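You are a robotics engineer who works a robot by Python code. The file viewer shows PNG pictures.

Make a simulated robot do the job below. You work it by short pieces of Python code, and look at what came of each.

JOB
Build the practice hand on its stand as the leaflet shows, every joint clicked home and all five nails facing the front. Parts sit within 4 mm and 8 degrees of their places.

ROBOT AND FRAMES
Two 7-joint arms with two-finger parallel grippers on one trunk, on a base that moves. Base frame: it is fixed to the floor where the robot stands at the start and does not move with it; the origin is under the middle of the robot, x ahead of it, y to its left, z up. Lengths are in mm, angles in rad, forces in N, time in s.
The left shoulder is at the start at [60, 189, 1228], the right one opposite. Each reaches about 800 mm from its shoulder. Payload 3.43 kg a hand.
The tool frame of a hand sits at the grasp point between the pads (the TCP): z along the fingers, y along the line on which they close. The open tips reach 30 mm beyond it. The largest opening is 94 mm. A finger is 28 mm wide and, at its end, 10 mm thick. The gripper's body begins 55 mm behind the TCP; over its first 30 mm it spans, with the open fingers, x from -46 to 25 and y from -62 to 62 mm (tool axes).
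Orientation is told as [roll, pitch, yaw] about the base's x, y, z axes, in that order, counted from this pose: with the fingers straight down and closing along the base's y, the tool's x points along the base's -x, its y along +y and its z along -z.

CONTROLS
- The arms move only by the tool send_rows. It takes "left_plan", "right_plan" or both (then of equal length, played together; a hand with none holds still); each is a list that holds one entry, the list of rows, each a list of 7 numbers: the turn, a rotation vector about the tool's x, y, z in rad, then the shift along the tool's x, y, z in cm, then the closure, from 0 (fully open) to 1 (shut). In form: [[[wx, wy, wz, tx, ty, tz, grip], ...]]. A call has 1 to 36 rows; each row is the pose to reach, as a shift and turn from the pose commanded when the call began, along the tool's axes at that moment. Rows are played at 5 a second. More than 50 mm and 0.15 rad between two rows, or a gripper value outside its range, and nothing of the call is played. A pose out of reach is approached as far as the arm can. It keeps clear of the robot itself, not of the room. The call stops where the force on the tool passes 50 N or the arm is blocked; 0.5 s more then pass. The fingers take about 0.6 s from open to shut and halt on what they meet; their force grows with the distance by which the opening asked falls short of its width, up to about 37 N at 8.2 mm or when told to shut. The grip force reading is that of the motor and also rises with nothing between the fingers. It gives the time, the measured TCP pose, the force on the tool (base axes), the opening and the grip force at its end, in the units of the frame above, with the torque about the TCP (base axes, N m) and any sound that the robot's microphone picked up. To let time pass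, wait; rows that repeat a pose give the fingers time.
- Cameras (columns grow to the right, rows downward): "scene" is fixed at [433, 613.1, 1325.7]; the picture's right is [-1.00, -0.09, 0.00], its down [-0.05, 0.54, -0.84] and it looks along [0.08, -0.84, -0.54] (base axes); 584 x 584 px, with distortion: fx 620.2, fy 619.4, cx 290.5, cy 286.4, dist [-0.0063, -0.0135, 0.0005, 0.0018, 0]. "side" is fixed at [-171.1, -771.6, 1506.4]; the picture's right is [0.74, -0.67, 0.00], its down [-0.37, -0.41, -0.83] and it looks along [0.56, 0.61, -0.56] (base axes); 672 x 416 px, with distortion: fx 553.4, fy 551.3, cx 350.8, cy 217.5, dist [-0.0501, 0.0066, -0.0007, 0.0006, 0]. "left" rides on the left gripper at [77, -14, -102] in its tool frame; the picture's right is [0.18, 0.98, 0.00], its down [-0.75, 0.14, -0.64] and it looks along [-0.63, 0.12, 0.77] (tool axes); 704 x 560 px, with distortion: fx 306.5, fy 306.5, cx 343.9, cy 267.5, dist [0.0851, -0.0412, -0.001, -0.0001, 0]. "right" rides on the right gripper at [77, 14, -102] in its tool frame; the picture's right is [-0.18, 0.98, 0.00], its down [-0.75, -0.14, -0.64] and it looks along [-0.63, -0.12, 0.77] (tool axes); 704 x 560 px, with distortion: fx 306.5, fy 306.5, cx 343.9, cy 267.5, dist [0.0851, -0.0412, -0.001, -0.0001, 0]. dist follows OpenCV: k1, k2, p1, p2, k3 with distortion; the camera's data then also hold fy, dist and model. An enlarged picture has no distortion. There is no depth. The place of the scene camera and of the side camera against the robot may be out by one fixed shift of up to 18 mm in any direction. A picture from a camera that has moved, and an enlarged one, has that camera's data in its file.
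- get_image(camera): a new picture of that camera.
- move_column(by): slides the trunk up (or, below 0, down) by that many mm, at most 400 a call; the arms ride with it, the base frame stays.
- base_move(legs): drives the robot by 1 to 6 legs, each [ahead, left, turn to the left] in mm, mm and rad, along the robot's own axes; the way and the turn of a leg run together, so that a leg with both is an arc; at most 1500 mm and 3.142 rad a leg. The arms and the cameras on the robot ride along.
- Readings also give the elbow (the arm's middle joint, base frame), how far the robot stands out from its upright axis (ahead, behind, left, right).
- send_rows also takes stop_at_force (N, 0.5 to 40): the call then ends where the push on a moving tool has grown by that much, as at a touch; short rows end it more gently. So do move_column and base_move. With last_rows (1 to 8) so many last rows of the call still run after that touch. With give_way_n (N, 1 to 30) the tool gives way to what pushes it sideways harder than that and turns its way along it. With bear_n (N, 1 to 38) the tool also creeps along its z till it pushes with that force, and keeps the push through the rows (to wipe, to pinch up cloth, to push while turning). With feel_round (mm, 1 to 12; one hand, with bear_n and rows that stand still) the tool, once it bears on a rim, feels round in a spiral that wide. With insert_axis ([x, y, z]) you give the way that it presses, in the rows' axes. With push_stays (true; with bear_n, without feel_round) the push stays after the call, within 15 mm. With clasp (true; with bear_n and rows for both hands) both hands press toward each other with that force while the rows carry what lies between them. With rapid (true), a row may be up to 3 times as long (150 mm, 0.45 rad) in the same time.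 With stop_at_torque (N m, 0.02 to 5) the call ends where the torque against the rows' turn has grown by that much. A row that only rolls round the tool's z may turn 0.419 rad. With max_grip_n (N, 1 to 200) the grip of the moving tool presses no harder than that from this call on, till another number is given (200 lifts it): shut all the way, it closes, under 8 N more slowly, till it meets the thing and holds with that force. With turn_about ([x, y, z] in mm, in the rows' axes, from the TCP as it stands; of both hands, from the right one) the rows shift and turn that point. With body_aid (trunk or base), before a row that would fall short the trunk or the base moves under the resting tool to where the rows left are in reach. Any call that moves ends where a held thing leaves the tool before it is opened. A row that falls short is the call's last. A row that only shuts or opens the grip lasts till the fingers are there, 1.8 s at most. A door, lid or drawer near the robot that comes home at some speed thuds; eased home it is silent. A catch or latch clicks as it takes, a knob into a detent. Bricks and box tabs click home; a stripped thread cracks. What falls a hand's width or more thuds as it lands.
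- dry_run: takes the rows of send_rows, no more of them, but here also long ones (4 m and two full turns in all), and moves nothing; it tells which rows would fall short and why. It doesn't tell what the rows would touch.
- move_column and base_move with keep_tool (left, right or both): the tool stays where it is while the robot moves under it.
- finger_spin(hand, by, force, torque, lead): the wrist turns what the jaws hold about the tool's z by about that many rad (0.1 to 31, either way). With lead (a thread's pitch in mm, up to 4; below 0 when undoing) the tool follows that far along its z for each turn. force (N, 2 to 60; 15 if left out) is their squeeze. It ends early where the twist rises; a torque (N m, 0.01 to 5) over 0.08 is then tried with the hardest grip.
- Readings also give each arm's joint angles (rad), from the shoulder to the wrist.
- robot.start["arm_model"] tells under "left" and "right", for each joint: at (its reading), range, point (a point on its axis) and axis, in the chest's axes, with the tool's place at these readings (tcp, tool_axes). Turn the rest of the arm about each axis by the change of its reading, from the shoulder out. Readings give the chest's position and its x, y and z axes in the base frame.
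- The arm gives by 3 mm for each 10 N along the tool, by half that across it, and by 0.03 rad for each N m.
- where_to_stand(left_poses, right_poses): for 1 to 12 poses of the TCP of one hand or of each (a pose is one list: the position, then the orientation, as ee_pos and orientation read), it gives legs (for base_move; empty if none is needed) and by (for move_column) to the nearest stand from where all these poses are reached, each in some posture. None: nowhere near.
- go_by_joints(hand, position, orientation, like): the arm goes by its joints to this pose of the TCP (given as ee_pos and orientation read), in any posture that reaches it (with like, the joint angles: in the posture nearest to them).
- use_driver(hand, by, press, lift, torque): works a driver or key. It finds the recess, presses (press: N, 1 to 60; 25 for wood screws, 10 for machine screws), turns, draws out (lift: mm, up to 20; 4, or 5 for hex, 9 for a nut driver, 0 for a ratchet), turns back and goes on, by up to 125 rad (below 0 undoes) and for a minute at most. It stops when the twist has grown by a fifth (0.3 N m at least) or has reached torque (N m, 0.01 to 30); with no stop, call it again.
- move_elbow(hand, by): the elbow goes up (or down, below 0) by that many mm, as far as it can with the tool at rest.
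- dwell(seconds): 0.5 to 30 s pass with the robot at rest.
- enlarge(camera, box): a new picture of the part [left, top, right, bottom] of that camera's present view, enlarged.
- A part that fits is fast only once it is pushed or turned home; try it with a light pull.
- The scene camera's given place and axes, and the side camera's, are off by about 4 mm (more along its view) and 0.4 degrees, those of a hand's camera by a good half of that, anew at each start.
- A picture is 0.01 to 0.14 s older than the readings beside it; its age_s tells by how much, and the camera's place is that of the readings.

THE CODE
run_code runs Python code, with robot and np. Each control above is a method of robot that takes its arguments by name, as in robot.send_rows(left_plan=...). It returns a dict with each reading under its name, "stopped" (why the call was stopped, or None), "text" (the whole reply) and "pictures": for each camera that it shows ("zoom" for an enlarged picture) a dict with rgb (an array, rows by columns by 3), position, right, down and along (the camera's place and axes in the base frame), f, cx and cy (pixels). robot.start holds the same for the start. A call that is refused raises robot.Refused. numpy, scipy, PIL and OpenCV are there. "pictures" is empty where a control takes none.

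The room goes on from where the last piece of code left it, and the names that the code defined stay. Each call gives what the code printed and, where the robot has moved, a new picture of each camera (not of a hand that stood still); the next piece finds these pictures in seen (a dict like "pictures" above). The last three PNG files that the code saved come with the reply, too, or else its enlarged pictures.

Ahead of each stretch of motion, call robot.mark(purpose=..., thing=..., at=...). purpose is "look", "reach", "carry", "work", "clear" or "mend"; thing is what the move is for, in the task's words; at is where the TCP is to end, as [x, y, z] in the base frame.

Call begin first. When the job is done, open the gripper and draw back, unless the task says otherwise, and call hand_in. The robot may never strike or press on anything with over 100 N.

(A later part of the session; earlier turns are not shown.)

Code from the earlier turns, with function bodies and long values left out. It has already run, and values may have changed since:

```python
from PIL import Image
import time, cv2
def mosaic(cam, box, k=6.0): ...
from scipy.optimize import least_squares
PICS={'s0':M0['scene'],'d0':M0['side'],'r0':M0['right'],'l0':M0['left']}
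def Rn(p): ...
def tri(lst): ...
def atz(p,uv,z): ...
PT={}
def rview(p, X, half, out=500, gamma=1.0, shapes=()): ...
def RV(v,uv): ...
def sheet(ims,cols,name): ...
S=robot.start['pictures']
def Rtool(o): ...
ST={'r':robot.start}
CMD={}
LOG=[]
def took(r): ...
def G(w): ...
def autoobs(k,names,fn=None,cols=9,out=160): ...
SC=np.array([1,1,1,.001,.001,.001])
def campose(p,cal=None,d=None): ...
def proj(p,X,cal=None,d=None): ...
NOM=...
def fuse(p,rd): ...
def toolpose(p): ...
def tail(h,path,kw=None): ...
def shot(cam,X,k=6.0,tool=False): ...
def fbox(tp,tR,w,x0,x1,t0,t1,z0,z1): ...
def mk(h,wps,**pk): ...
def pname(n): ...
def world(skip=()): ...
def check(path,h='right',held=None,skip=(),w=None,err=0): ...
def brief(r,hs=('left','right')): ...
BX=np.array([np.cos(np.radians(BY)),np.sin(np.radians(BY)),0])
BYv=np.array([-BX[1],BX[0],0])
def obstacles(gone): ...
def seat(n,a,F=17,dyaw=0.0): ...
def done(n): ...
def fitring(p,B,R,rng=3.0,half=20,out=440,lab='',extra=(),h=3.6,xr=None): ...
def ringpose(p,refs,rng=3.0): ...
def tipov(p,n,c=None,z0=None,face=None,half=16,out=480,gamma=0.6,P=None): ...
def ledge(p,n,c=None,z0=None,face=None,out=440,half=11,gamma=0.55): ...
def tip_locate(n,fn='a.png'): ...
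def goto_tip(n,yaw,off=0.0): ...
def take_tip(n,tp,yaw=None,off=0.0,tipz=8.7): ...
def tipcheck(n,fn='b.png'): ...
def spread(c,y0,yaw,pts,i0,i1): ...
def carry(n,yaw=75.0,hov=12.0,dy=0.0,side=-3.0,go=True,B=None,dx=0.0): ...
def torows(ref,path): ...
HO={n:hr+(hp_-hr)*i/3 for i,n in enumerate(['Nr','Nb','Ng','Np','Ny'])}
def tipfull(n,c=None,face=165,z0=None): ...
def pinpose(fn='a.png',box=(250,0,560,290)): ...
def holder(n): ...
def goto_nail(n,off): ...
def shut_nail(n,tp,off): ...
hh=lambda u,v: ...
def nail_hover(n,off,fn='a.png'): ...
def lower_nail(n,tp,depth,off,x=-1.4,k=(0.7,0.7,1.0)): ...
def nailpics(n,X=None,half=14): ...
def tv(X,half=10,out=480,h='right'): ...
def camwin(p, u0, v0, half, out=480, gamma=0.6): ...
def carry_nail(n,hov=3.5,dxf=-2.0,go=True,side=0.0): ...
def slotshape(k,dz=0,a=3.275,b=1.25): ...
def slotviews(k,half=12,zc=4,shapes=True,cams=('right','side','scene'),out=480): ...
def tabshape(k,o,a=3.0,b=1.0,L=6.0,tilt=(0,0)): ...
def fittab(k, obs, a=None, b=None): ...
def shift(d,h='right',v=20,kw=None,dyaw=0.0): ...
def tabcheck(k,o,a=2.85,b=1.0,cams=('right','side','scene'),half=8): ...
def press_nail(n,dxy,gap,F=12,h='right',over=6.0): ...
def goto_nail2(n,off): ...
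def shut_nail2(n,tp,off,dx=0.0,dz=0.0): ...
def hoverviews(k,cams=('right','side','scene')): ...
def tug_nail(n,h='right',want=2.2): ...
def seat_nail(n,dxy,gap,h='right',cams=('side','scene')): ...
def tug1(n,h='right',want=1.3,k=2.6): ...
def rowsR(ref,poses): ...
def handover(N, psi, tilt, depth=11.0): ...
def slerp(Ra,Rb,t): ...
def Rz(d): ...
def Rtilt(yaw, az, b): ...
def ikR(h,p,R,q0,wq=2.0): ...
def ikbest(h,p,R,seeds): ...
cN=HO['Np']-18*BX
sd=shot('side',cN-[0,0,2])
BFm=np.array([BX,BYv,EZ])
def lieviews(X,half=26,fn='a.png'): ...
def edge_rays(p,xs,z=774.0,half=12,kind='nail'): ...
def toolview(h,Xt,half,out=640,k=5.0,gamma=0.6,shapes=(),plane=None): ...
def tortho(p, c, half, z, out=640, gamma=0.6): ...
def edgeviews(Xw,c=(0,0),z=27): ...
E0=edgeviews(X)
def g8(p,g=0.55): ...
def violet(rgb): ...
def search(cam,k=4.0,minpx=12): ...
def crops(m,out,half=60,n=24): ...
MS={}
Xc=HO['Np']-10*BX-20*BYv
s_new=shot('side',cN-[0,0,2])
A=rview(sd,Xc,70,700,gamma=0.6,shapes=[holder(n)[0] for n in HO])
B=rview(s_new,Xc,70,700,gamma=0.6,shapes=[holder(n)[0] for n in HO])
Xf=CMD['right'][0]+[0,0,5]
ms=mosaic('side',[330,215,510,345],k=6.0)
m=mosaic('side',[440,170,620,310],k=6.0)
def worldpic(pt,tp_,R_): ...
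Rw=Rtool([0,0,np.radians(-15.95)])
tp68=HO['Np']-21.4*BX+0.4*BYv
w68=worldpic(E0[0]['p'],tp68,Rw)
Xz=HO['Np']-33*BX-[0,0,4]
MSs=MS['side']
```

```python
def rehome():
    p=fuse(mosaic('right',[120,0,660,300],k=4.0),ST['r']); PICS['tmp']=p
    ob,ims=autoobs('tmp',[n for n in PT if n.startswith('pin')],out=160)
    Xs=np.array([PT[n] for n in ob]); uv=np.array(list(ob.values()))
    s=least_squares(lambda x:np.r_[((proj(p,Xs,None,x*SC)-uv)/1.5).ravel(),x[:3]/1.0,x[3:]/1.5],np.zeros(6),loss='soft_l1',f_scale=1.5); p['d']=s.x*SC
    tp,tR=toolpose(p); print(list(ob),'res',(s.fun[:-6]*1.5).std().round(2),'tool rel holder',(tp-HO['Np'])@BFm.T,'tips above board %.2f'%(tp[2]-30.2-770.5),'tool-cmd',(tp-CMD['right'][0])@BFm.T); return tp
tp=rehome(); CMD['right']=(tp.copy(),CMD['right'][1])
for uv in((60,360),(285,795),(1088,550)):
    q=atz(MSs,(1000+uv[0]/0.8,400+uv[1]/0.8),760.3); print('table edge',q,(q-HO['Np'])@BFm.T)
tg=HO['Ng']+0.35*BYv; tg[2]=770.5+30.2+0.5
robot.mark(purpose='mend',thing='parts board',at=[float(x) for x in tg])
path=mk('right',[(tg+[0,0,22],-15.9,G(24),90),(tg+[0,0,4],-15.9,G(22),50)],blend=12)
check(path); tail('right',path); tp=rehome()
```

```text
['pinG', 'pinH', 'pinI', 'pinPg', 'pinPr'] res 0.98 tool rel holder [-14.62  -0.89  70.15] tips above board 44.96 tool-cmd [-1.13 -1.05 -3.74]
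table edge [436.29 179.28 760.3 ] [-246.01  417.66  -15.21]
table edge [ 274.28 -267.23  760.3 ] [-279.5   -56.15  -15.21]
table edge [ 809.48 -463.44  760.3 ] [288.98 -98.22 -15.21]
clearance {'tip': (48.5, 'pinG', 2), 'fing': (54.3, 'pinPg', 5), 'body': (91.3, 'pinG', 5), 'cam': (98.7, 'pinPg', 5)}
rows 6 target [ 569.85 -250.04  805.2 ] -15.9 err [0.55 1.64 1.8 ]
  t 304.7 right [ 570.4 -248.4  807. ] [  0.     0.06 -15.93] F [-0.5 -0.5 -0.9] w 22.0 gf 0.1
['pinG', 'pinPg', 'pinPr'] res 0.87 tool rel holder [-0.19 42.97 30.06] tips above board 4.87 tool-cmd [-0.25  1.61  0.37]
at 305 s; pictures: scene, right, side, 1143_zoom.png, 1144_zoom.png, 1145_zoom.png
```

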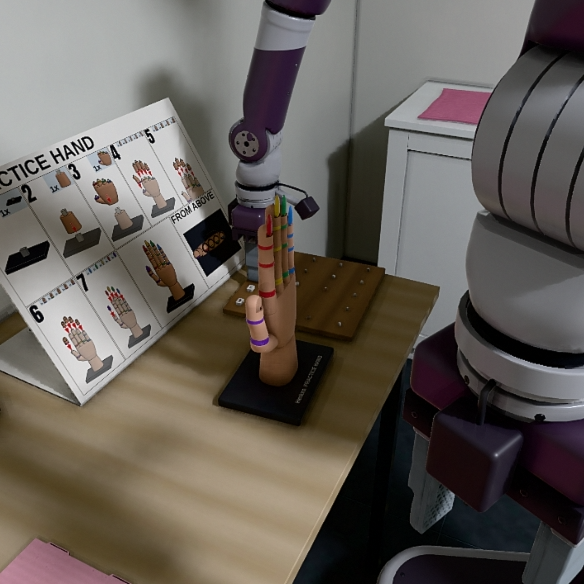

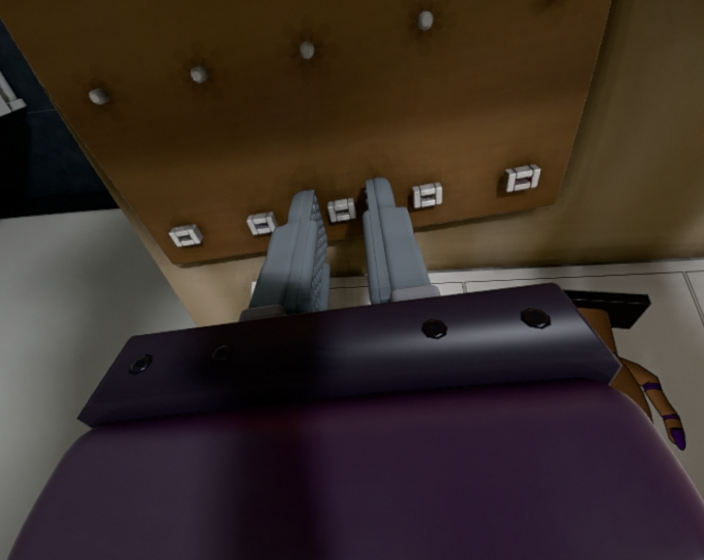

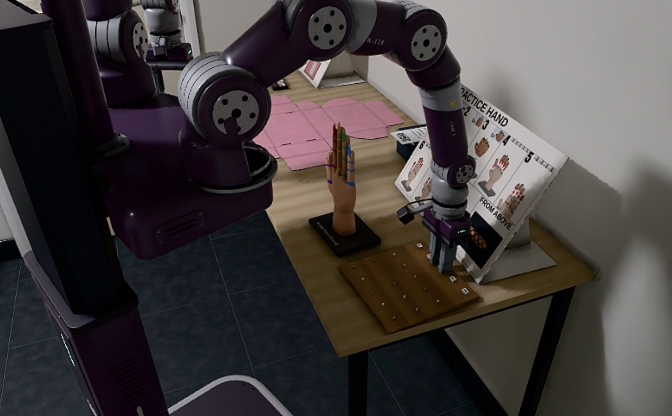

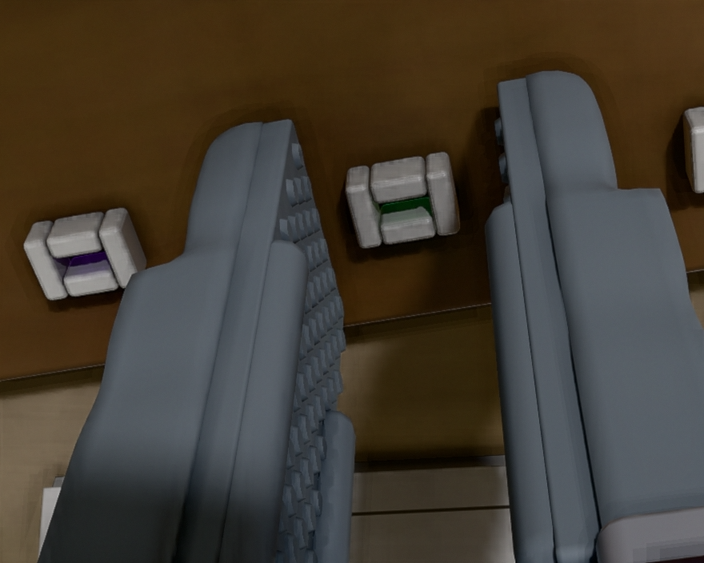

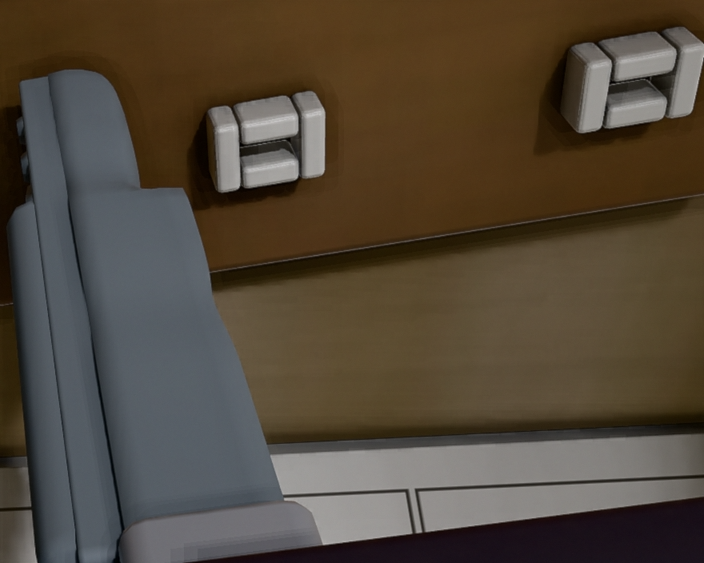

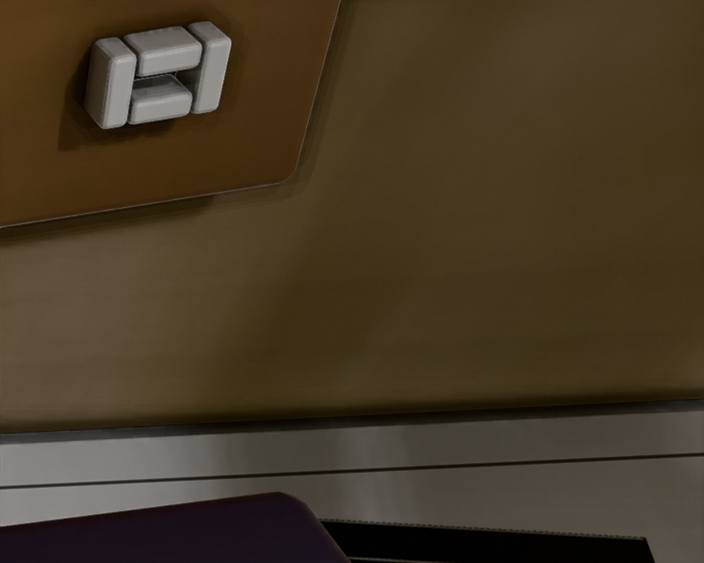

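```python
c=CMD['right'][0]-1.4*BYv-[0,0,4.4]; o=[0,0,-15.9]
r=tail('right',[(c+[0,0,2],o,G(20)),(c,o,G(19)),(c,o,1.0)],dict(max_grip_n=30)); BG=c.copy()
if 11.5<r['right_gripper_width']<13.2:
    robot.mark(purpose='mend',thing='parts board',at=[float(x) for x in c-71*BX+[0,0,13]])
    path=mk('right',[(c+[0,0,13],-15.9,1.0,25),(c+[0,0,13]-71*BX,-15.9,1.0,50)],blend=3)
    r=tail('right',path)
    Xc=HO['Np']-30*BX-[0,0,12]; sheet([rview(shot('side',Xc,k=4),Xc,70,900,gamma=0.6)],1,'a.png')
```

```text
rows 3 target [ 569.46 -251.39  800.8 ] -15.9 err [2.34 1.29 0.6 ]
  t 305.9 right [ 571.8 -250.1  801.4] [  0.    -0.34 -15.93] F [-0.3  0.1 -0.8] w 12.5 gf 27.1
rows 10 target [ 501.18 -231.94  813.8 ] -15.9 err [0.92 0.74 0.4 ]
  t 308.3 right [ 502.1 -231.2  814.2] [ -0.06   0.   -15.87] F [-0.5 -0.9 -3. ] w 12.5 gf 27.0
at 308 s; pictures: scene, right, side, a.png
```

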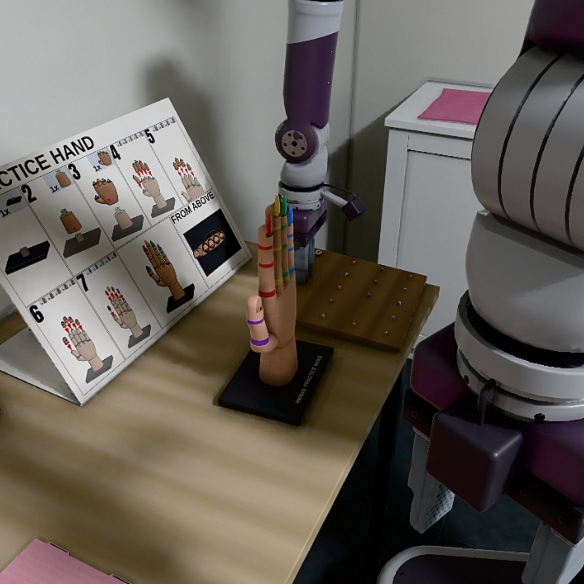

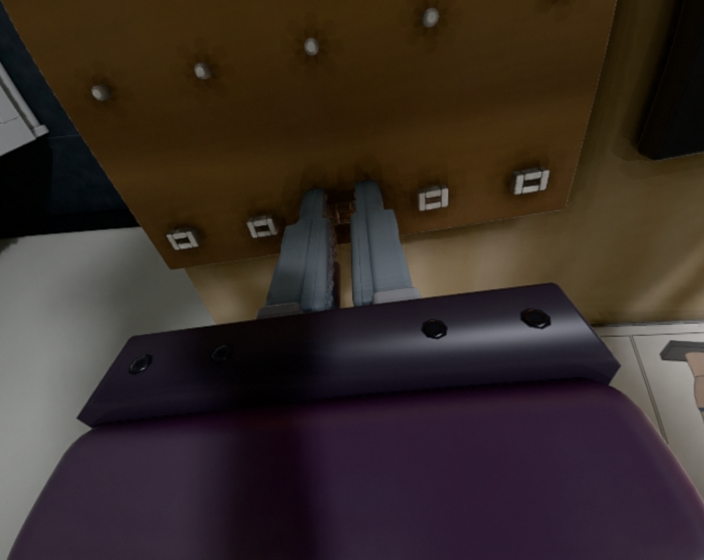

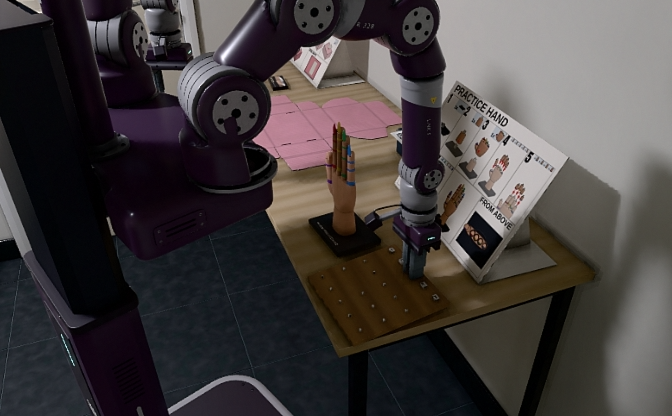

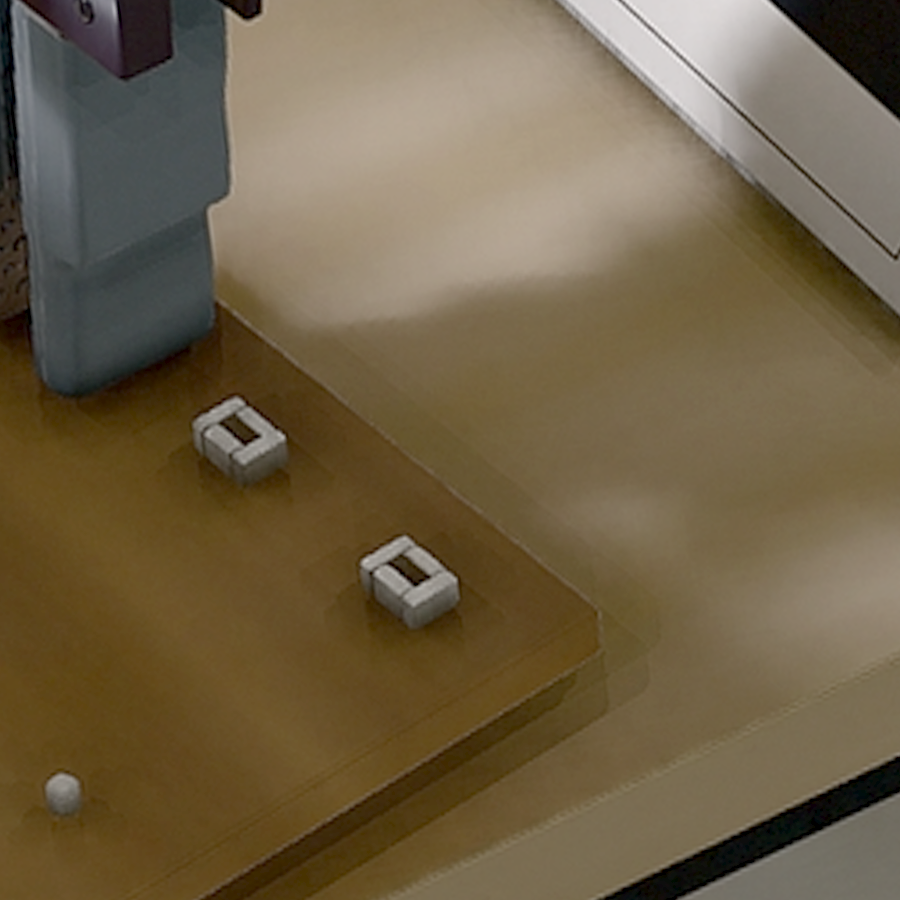

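```python
r=took(robot.dwell(seconds=0.5)); brief(r,('right',)); print(r['right_torque'])
m=mosaic('side',[300,225,500,365],k=6.0); Image.fromarray(g8(m,0.5)).save('a.png')
m=mosaic('scene',[280,235,450,370],k=6.0); Image.fromarray(g8(m,0.5)).save('b.png')
m=mosaic('scene',[290,340,584,584],k=4.0); Image.fromarray(g8(m,0.4)).save('c.png')
```

```text
t 308.8 right [ 502.3 -231.3  814.1] [ -0.06   0.   -15.87] F [ 0.3 -0.9 -3.3] w 12.5 gf 27.6
[-0.06, -0.21, 0.02]
at 309 s; pictures: scene, side, a.png, b.png, c.png
```

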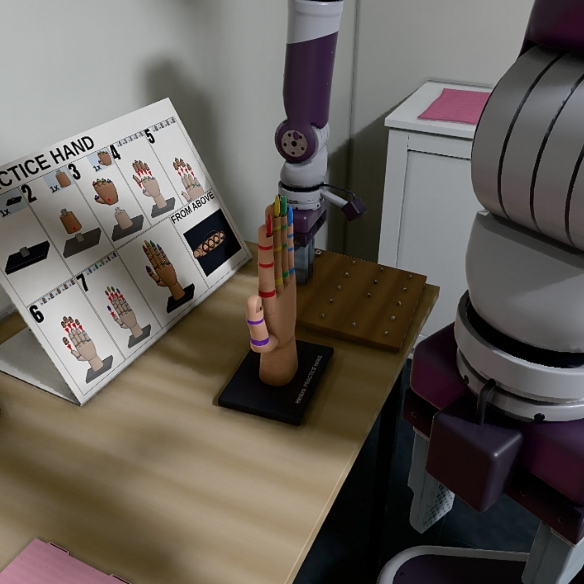

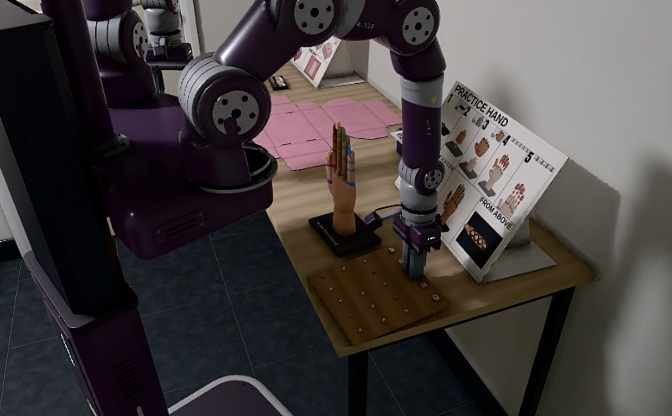

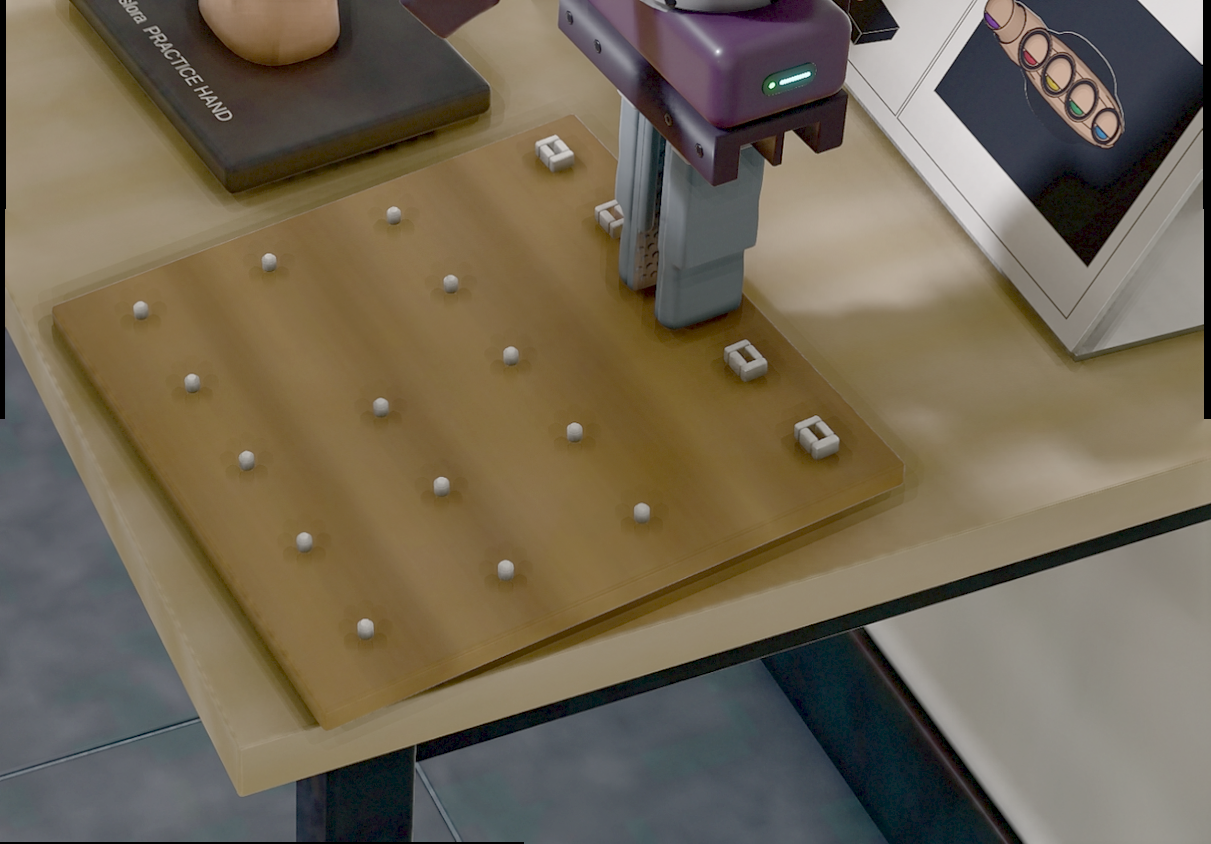

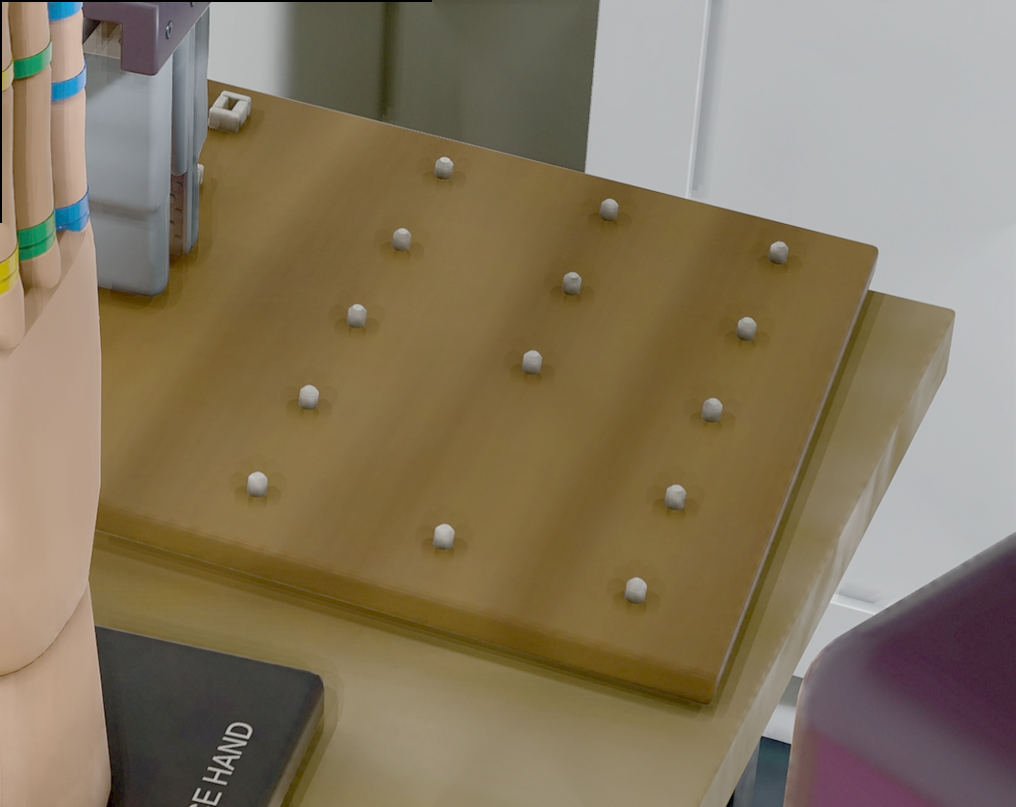

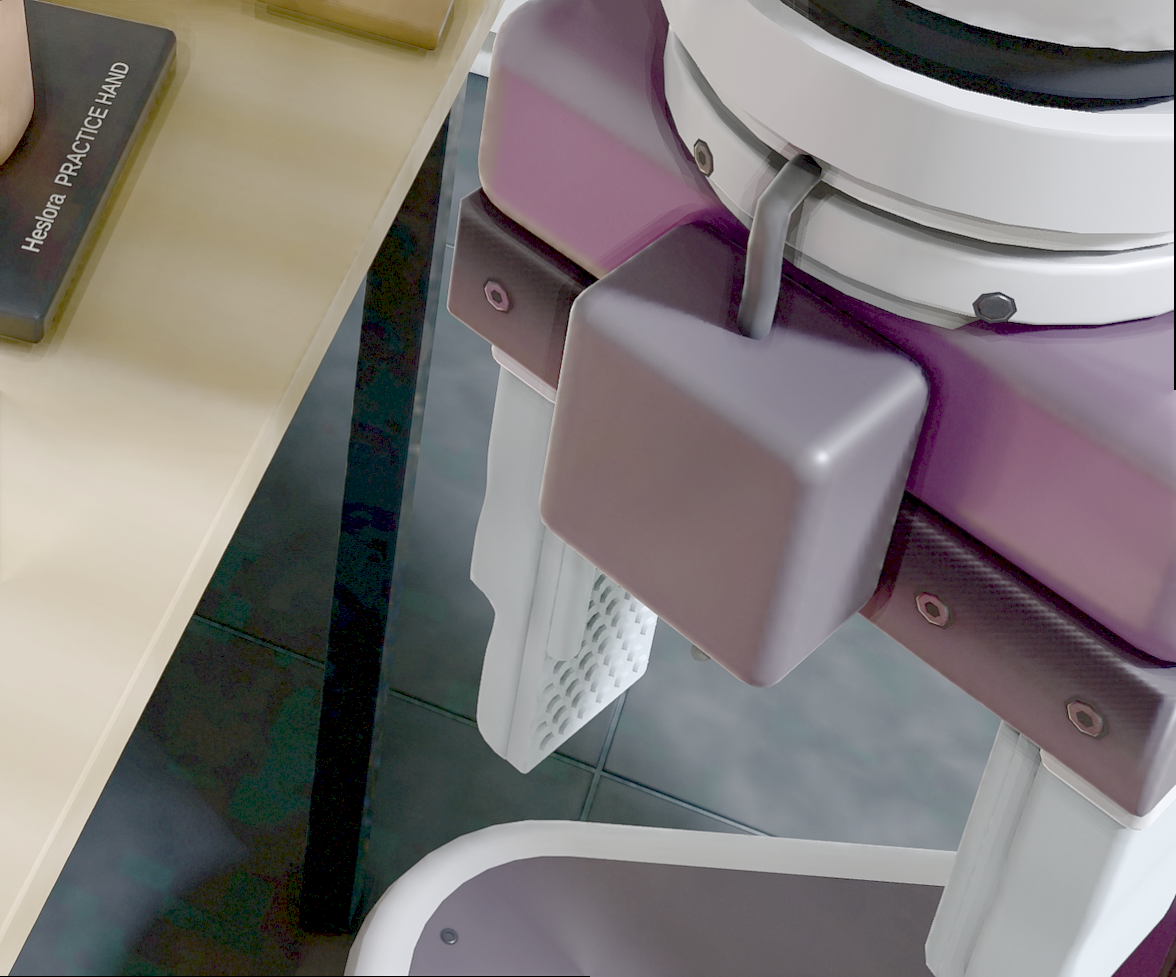

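```python
robot.mark(purpose='mend',thing='parts board',at=[float(x) for x in BG])
path=mk('right',[(BG+[0,0,13],-15.9,1.0,50),(BG+[0,0,-0.3],-15.9,1.0,20)],blend=3)
r=tail('right',path+[path[-1]])
c=CMD['right'][0].copy(); r=tail('right',[(c,[0,0,-15.9],G(24))])
LOOK=np.array([470,-520,880.])
path=mk('right',[(c+[0,0,50],-15.9,G(26),80),(LOOK,72,G(50),200)],blend=25)
m_=check(path); txt=robot.dry_run(right_plan=[torows(CMD['right'],path)])['text']; print(txt)
if 'every row' in txt:
    robot.mark(purpose='look',thing=pname('Np'),at=[float(x) for x in LOOK]); tail('right',path)
    m,out=search('right'); print([(a,tuple(c.round().astype(int).tolist())) for a,c in out[:12]]); MS['right']=m
    Image.fromarray(cv2.resize(g8(m,0.45)[:1500],None,fx=0.5,fy=0.5,interpolation=cv2.INTER_AREA)).save('a.png')
    if out: sheet(crops(m,out,n=8),4,'b.png')
```

```text
rows 12 target [ 569.46 -251.39  800.5 ] -15.9 err [1.24 0.89 0.8 ]
  t 311.3 right [ 570.7 -250.5  801.3] [  0.11  -0.17 -15.93] F [0.1 1.4 0. ] w 12.5 gf 27.1
rows 1 target [ 569.46 -251.39  800.5 ] -15.9 err [1.84 1.19 0.5 ]
  t 311.9 right [ 571.3 -250.2  801. ] [  0.11  -0.06 -15.93] F [ 0.   1.2 -0.5] w 24.1 gf 0.0
clearance {'tip': (48.5, 'pinPg', 0), 'fing': (52.8, 'pinPg', 0), 'body': (88.3, 'pinG', 0), 'cam': (95.4, 'pinPg', 0)}
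every row is in reach
rows 16 target [ 470. -520.  880.] 72.0 err [ 0.5  0.5 -0.7]
  t 315.7 right [ 470.5 -519.5  879.3] [-0.34 -0.11 72.19] F [-0.2 -0.2 -0.5] w 49.5 gf 0.0
[(322, (2712, 1857)), (17, (2688, 1815))]
at 316 s; pictures: scene, right, side, a.png, b.png
```

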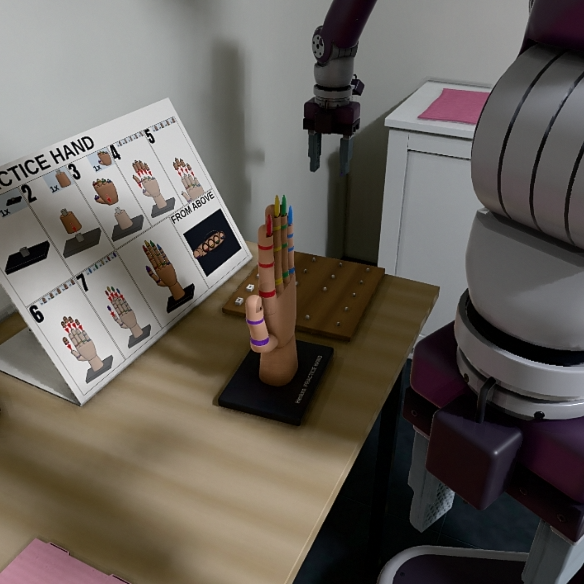

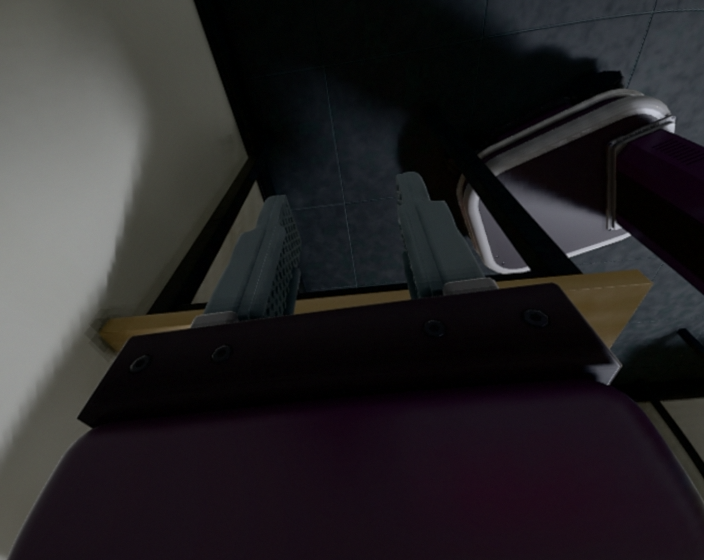

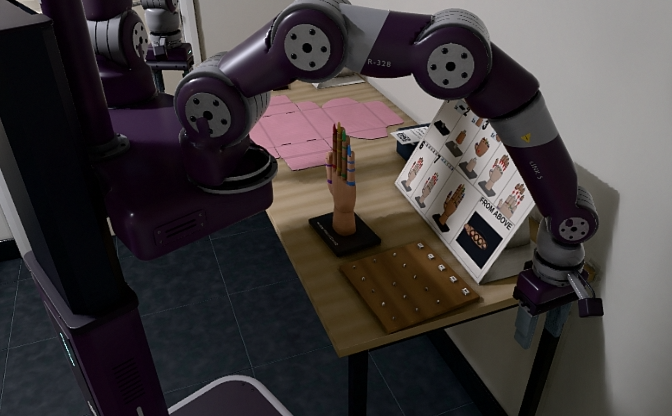

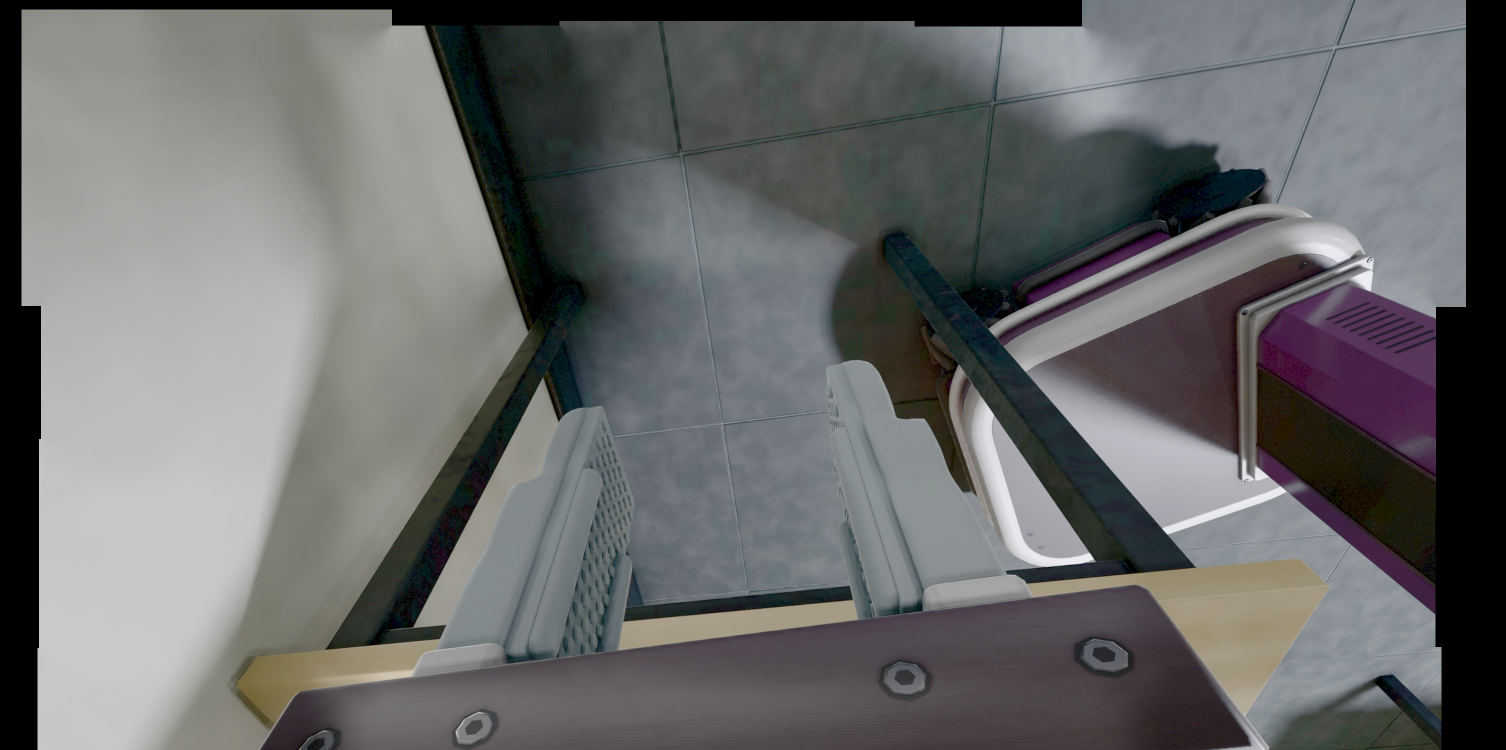

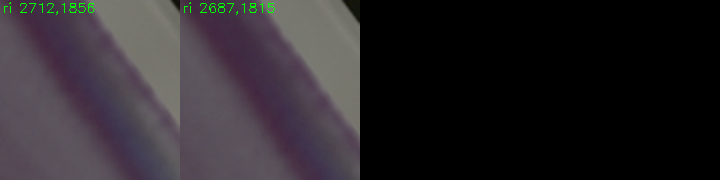

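```python
Xf=np.array(ST['r']['right_ee_pos'])+[0,0,8]
pa=shot('scene',Xf); pb=shot('side',Xf)
sheet([rview(pa,Xf,55,700,gamma=0.5),rview(pb,Xf,55,700,gamma=0.5)],2,'a.png')
m=mosaic('right',[200,160,510,330],k=4.5); Image.fromarray(g8(m,0.5)).save('b.png')
m=mosaic('side',[330,215,520,350],k=6.0); Image.fromarray(g8(m,0.55)).save('c.png')
```

```text
at 316 s; pictures: a.png, b.png, c.png
```

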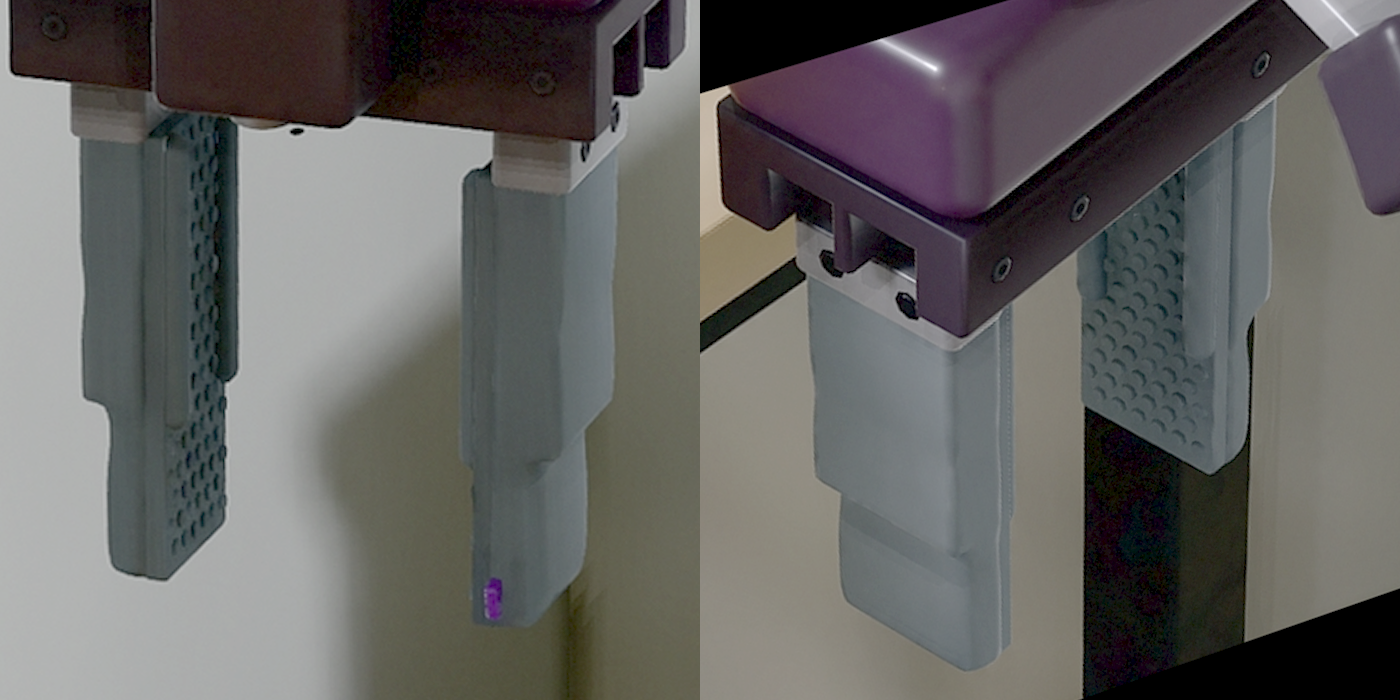

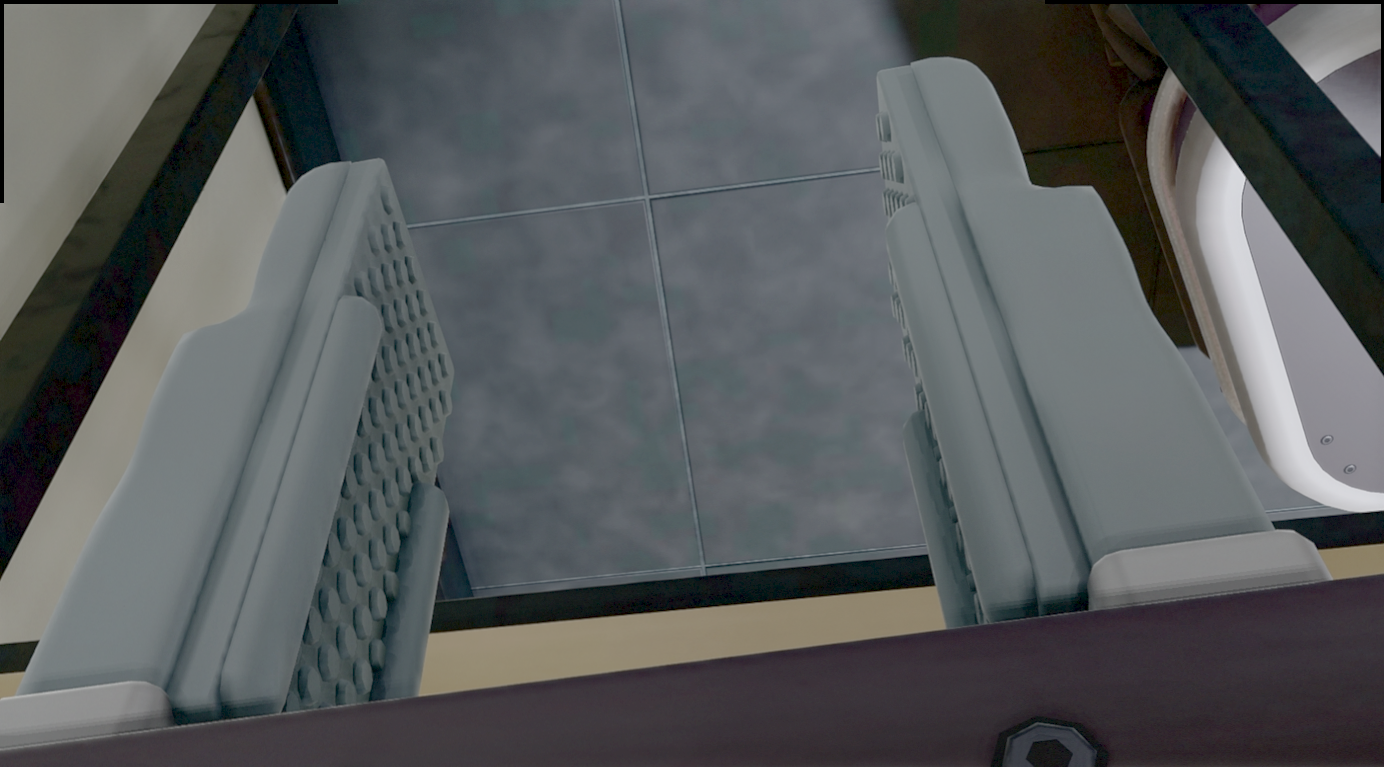

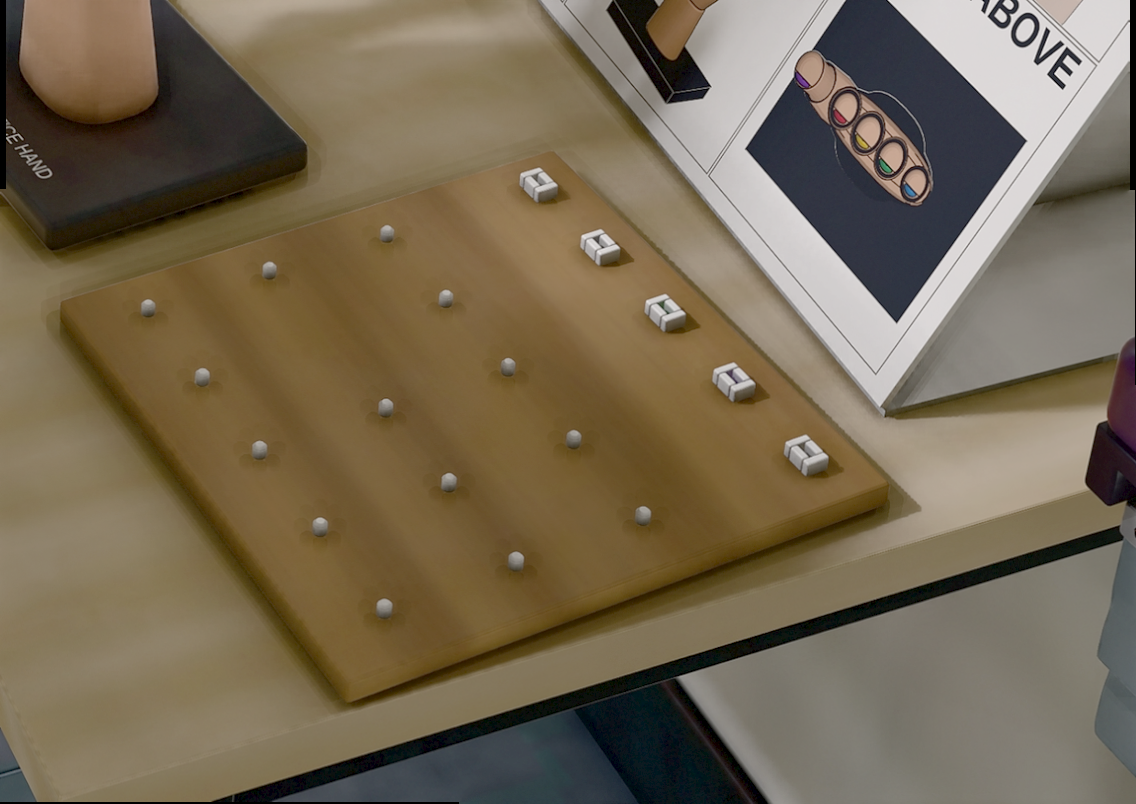

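```python
rd=ST['r']; tpR=np.array(rd['right_ee_pos']); tRR=Rtool(rd['right_orientation']); w=rd['right_gripper_width']
Xt=tpR+tRR@np.array([-14.3,w/2+4,25])
v=rview(pa,Xt,12,720,gamma=0.5); v2=rview(pa,Xt,12,720,gamma=0.5,shapes=fbox(tpR,tRR,w,-14.3,14.3,0.65,10.6,30.2,10)[2:])
sheet([v,v2],2,'a.png'); print('view dir in tool',tRR.T@(Xt-campose(pa)[0])/np.linalg.norm(Xt-campose(pa)[0]))
def obspts():
    P=[]
    for nm,xy,r_,z in world():
        if xy[1]<-90: continue
        for zz in np.arange(z,800,-8):
            for a_ in np.arange(0,360,60): P.append([xy[0]+r_*np.cos(np.radians(a_)),xy[1]+r_*np.sin(np.radians(a_)),zz])
    a_,b_=np.array([595,-325,760.]),np.array([757,64,760.]); nrm=np.cross((b_-a_)/np.linalg.norm(b_-a_),[0,0,1.])
    for t in np.linspace(0,1,22):
        for s_ in np.linspace(0,300,12): P.append(a_+(b_-a_)*t+s_*(0.45*nrm+[0,0,0.89]))
    return np.array(P)
OB=obspts()
def gboxes(h,w):
    s=1 if h=='right' else -1
    B=[('tip',(-14.3,k*w/2,3),(14.3,k*(w/2+10.6),30.2)) for k in(-1,1)]+[('fing',(-15,k*w/2,-55),(15,k*(w/2+15.3),3)) for k in(-1,1)]
    B+=[('body',(-25,-62,-115),(25,62,-55)),('box',(-48,-22,-105),(-25,22,-55)),('wrist',(-50,-50,-260),(50,50,-105)),('cam',(40,-s*20,-160),(118,s*48,-70))]
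    return [(n,np.minimum(a,b),np.maximum(a,b)) for n,a,b in B]
def clear3(h,poses,P=None,table=760.3):
    P=OB if P is None else P; res={}
    for i,(p,R,g) in enumerate(poses):
        q=(P-p)@R
        for n,lo,hi in gboxes(h,94*(1-g)):
            d=np.linalg.norm(np.maximum(np.maximum(lo-q,q-hi),0),axis=1).min()
            cs=np.array([[x,y,z] for x in(lo[0],hi[0]) for y in(lo[1],hi[1]) for z in(lo[2],hi[2])]); dt=(cs@R.T+p)[:,2].min()-table
            if min(d,dt)<res.get(n,(999,))[0]: res[n]=(round(float(min(d,dt)),1),i,'table' if dt<d else '')
    return res
def site(T,az,tilt,w=30):
    RR=Rtilt(az+180,az+180,tilt); pR=T-RR@np.array([-14.3,w/2+4,25]); RL=np.array([-RR[:,2],RR[:,1],RR[:,0]]).T; pL=T-RL@np.array([6,0,30.2]); return pR,RR,pL,RL
CH=np.array(rd['chest position']); qR=np.array(rd['right_joint angles'])
for T in([560,190,900.],[580,210,900.],[560,220,880.]):
  for az in(-60,-80):
    for tilt in(15,30):
        pR,RR,pL,RL=site(np.array(T),az,tilt)
        a=ikbest('right',pR,RR,[np.array([-0.5,1,0.2,1.4,0.7,0.6,-2.0]),np.array([-0.5,1,0.2,1.4,0.,0.6,-1.2])]); b=ikbest('left',pL,RL,[np.array([0.3,0.9,0.5,1.6,-1.5,-1.2,s]) for s in(0,2.9)])
        print(T,az,tilt,'R',a[0],round(a[1],1),round(a[2],2),'L',b[0],round(b[1],1),round(b[2],2),min(v[0] for v in clear3('right',[(pR,RR,G(30))]).values()),min(v[0] for v in clear3('left',[(pL,RL,G(10))]).values()))
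```

```text
view dir in tool [ 0.88 -0.29  0.38]
[560, 190, 900.0] -60 15 R [-0.58  1.14  0.11  1.15  0.39  0.76 -1.8 ] 0.0 0.2 L [ 0.53  1.36  0.1   1.85 -1.54 -1.31  2.97] 0.0 0.04 62.2 109.6
[560, 190, 900.0] -60 30 R [-0.47  1.21  0.11  1.11  0.71  0.88 -2.13] 0.0 0.08 L [ 0.46  1.18  0.11  2.   -1.43 -1.06  2.98] 0.0 0.02 48.4 115.5
[560, 190, 900.0] -80 15 R [-0.58  1.07  0.13  1.31  0.45  0.58 -1.54] 0.0 0.38 L [ 0.5   0.96  1.17  0.62 -1.97 -1.45 -2.76] 0.0 0.24 27.9 109.6
[560, 190, 900.0] -80 30 R [-0.47  1.09  0.14  1.38  0.99  0.61 -2.13] 0.0 0.35 L [ 0.44  0.71  1.18  0.87 -2.02 -1.18 -2.74] 0.0 0.26 11.0 119.9
[580, 210, 900.0] -60 15 R [-0.59  1.25  0.09  0.94  0.34  0.88 -1.73] 0.1 0.08 L [ 0.55  0.83  1.26  0.82 -1.66 -1.32 -2.9 ] 0.0 0.1 86.0 109.6
[580, 210, 900.0] -60 30 R [-0.49  1.37 -0.04  0.98  0.66  0.96 -2.03] 0.3 0.0 L [ 0.49  0.6   1.25  1.04 -1.68 -1.06 -2.85] 0.0 0.15 75.1 122.1
[580, 210, 900.0] -80 15 R [-0.59  1.15  0.12  1.13  0.39  0.68 -1.45] 0.0 0.28 L [ 0.52  1.05  1.06  0.56 -1.99 -1.49 -2.69] 0.0 0.31 40.9 109.6
[580, 210, 900.0] -80 30 R [-0.49  1.15  0.13  1.22  0.88  0.66 -1.98] 0.0 0.3 L [ 0.46  0.79  1.15  0.73 -2.07 -1.23 -2.65] 0.0 0.35 34.2 122.1
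[560, 220, 880.0] -60 15 R [-0.63  1.25  0.1   0.99  0.37  0.8  -1.73] 0.0 0.16 L [ 0.61  0.89  1.28  0.77 -1.71 -1.33 -2.94] 0.0 0.06 68.5 89.6
[560, 220, 880.0] -60 30 R [-0.52  1.32  0.1   0.96  0.7   0.9  -2.05] 0.0 0.06 L [ 0.55  0.65  1.28  1.01 -1.71 -1.06 -2.91] 0.0 0.09 67.9 102.1
[560, 220, 880.0] -80 15 R [-0.63  1.16  0.13  1.17  0.42  0.61 -1.46] 0.0 0.35 L [ 0.56  1.11  1.06  0.54 -2.03 -1.49 -2.74] 0.0 0.26 18.0 89.6
[560, 220, 880.0] -80 30 R [-0.53  1.18  0.14  1.26  0.97  0.61 -2.05] 0.0 0.35 L [ 0.51  0.82  1.17  0.72 -2.09 -1.23 -2.71] 0.0 0.29 16.2 102.1
at 316 s; pictures: a.png
```

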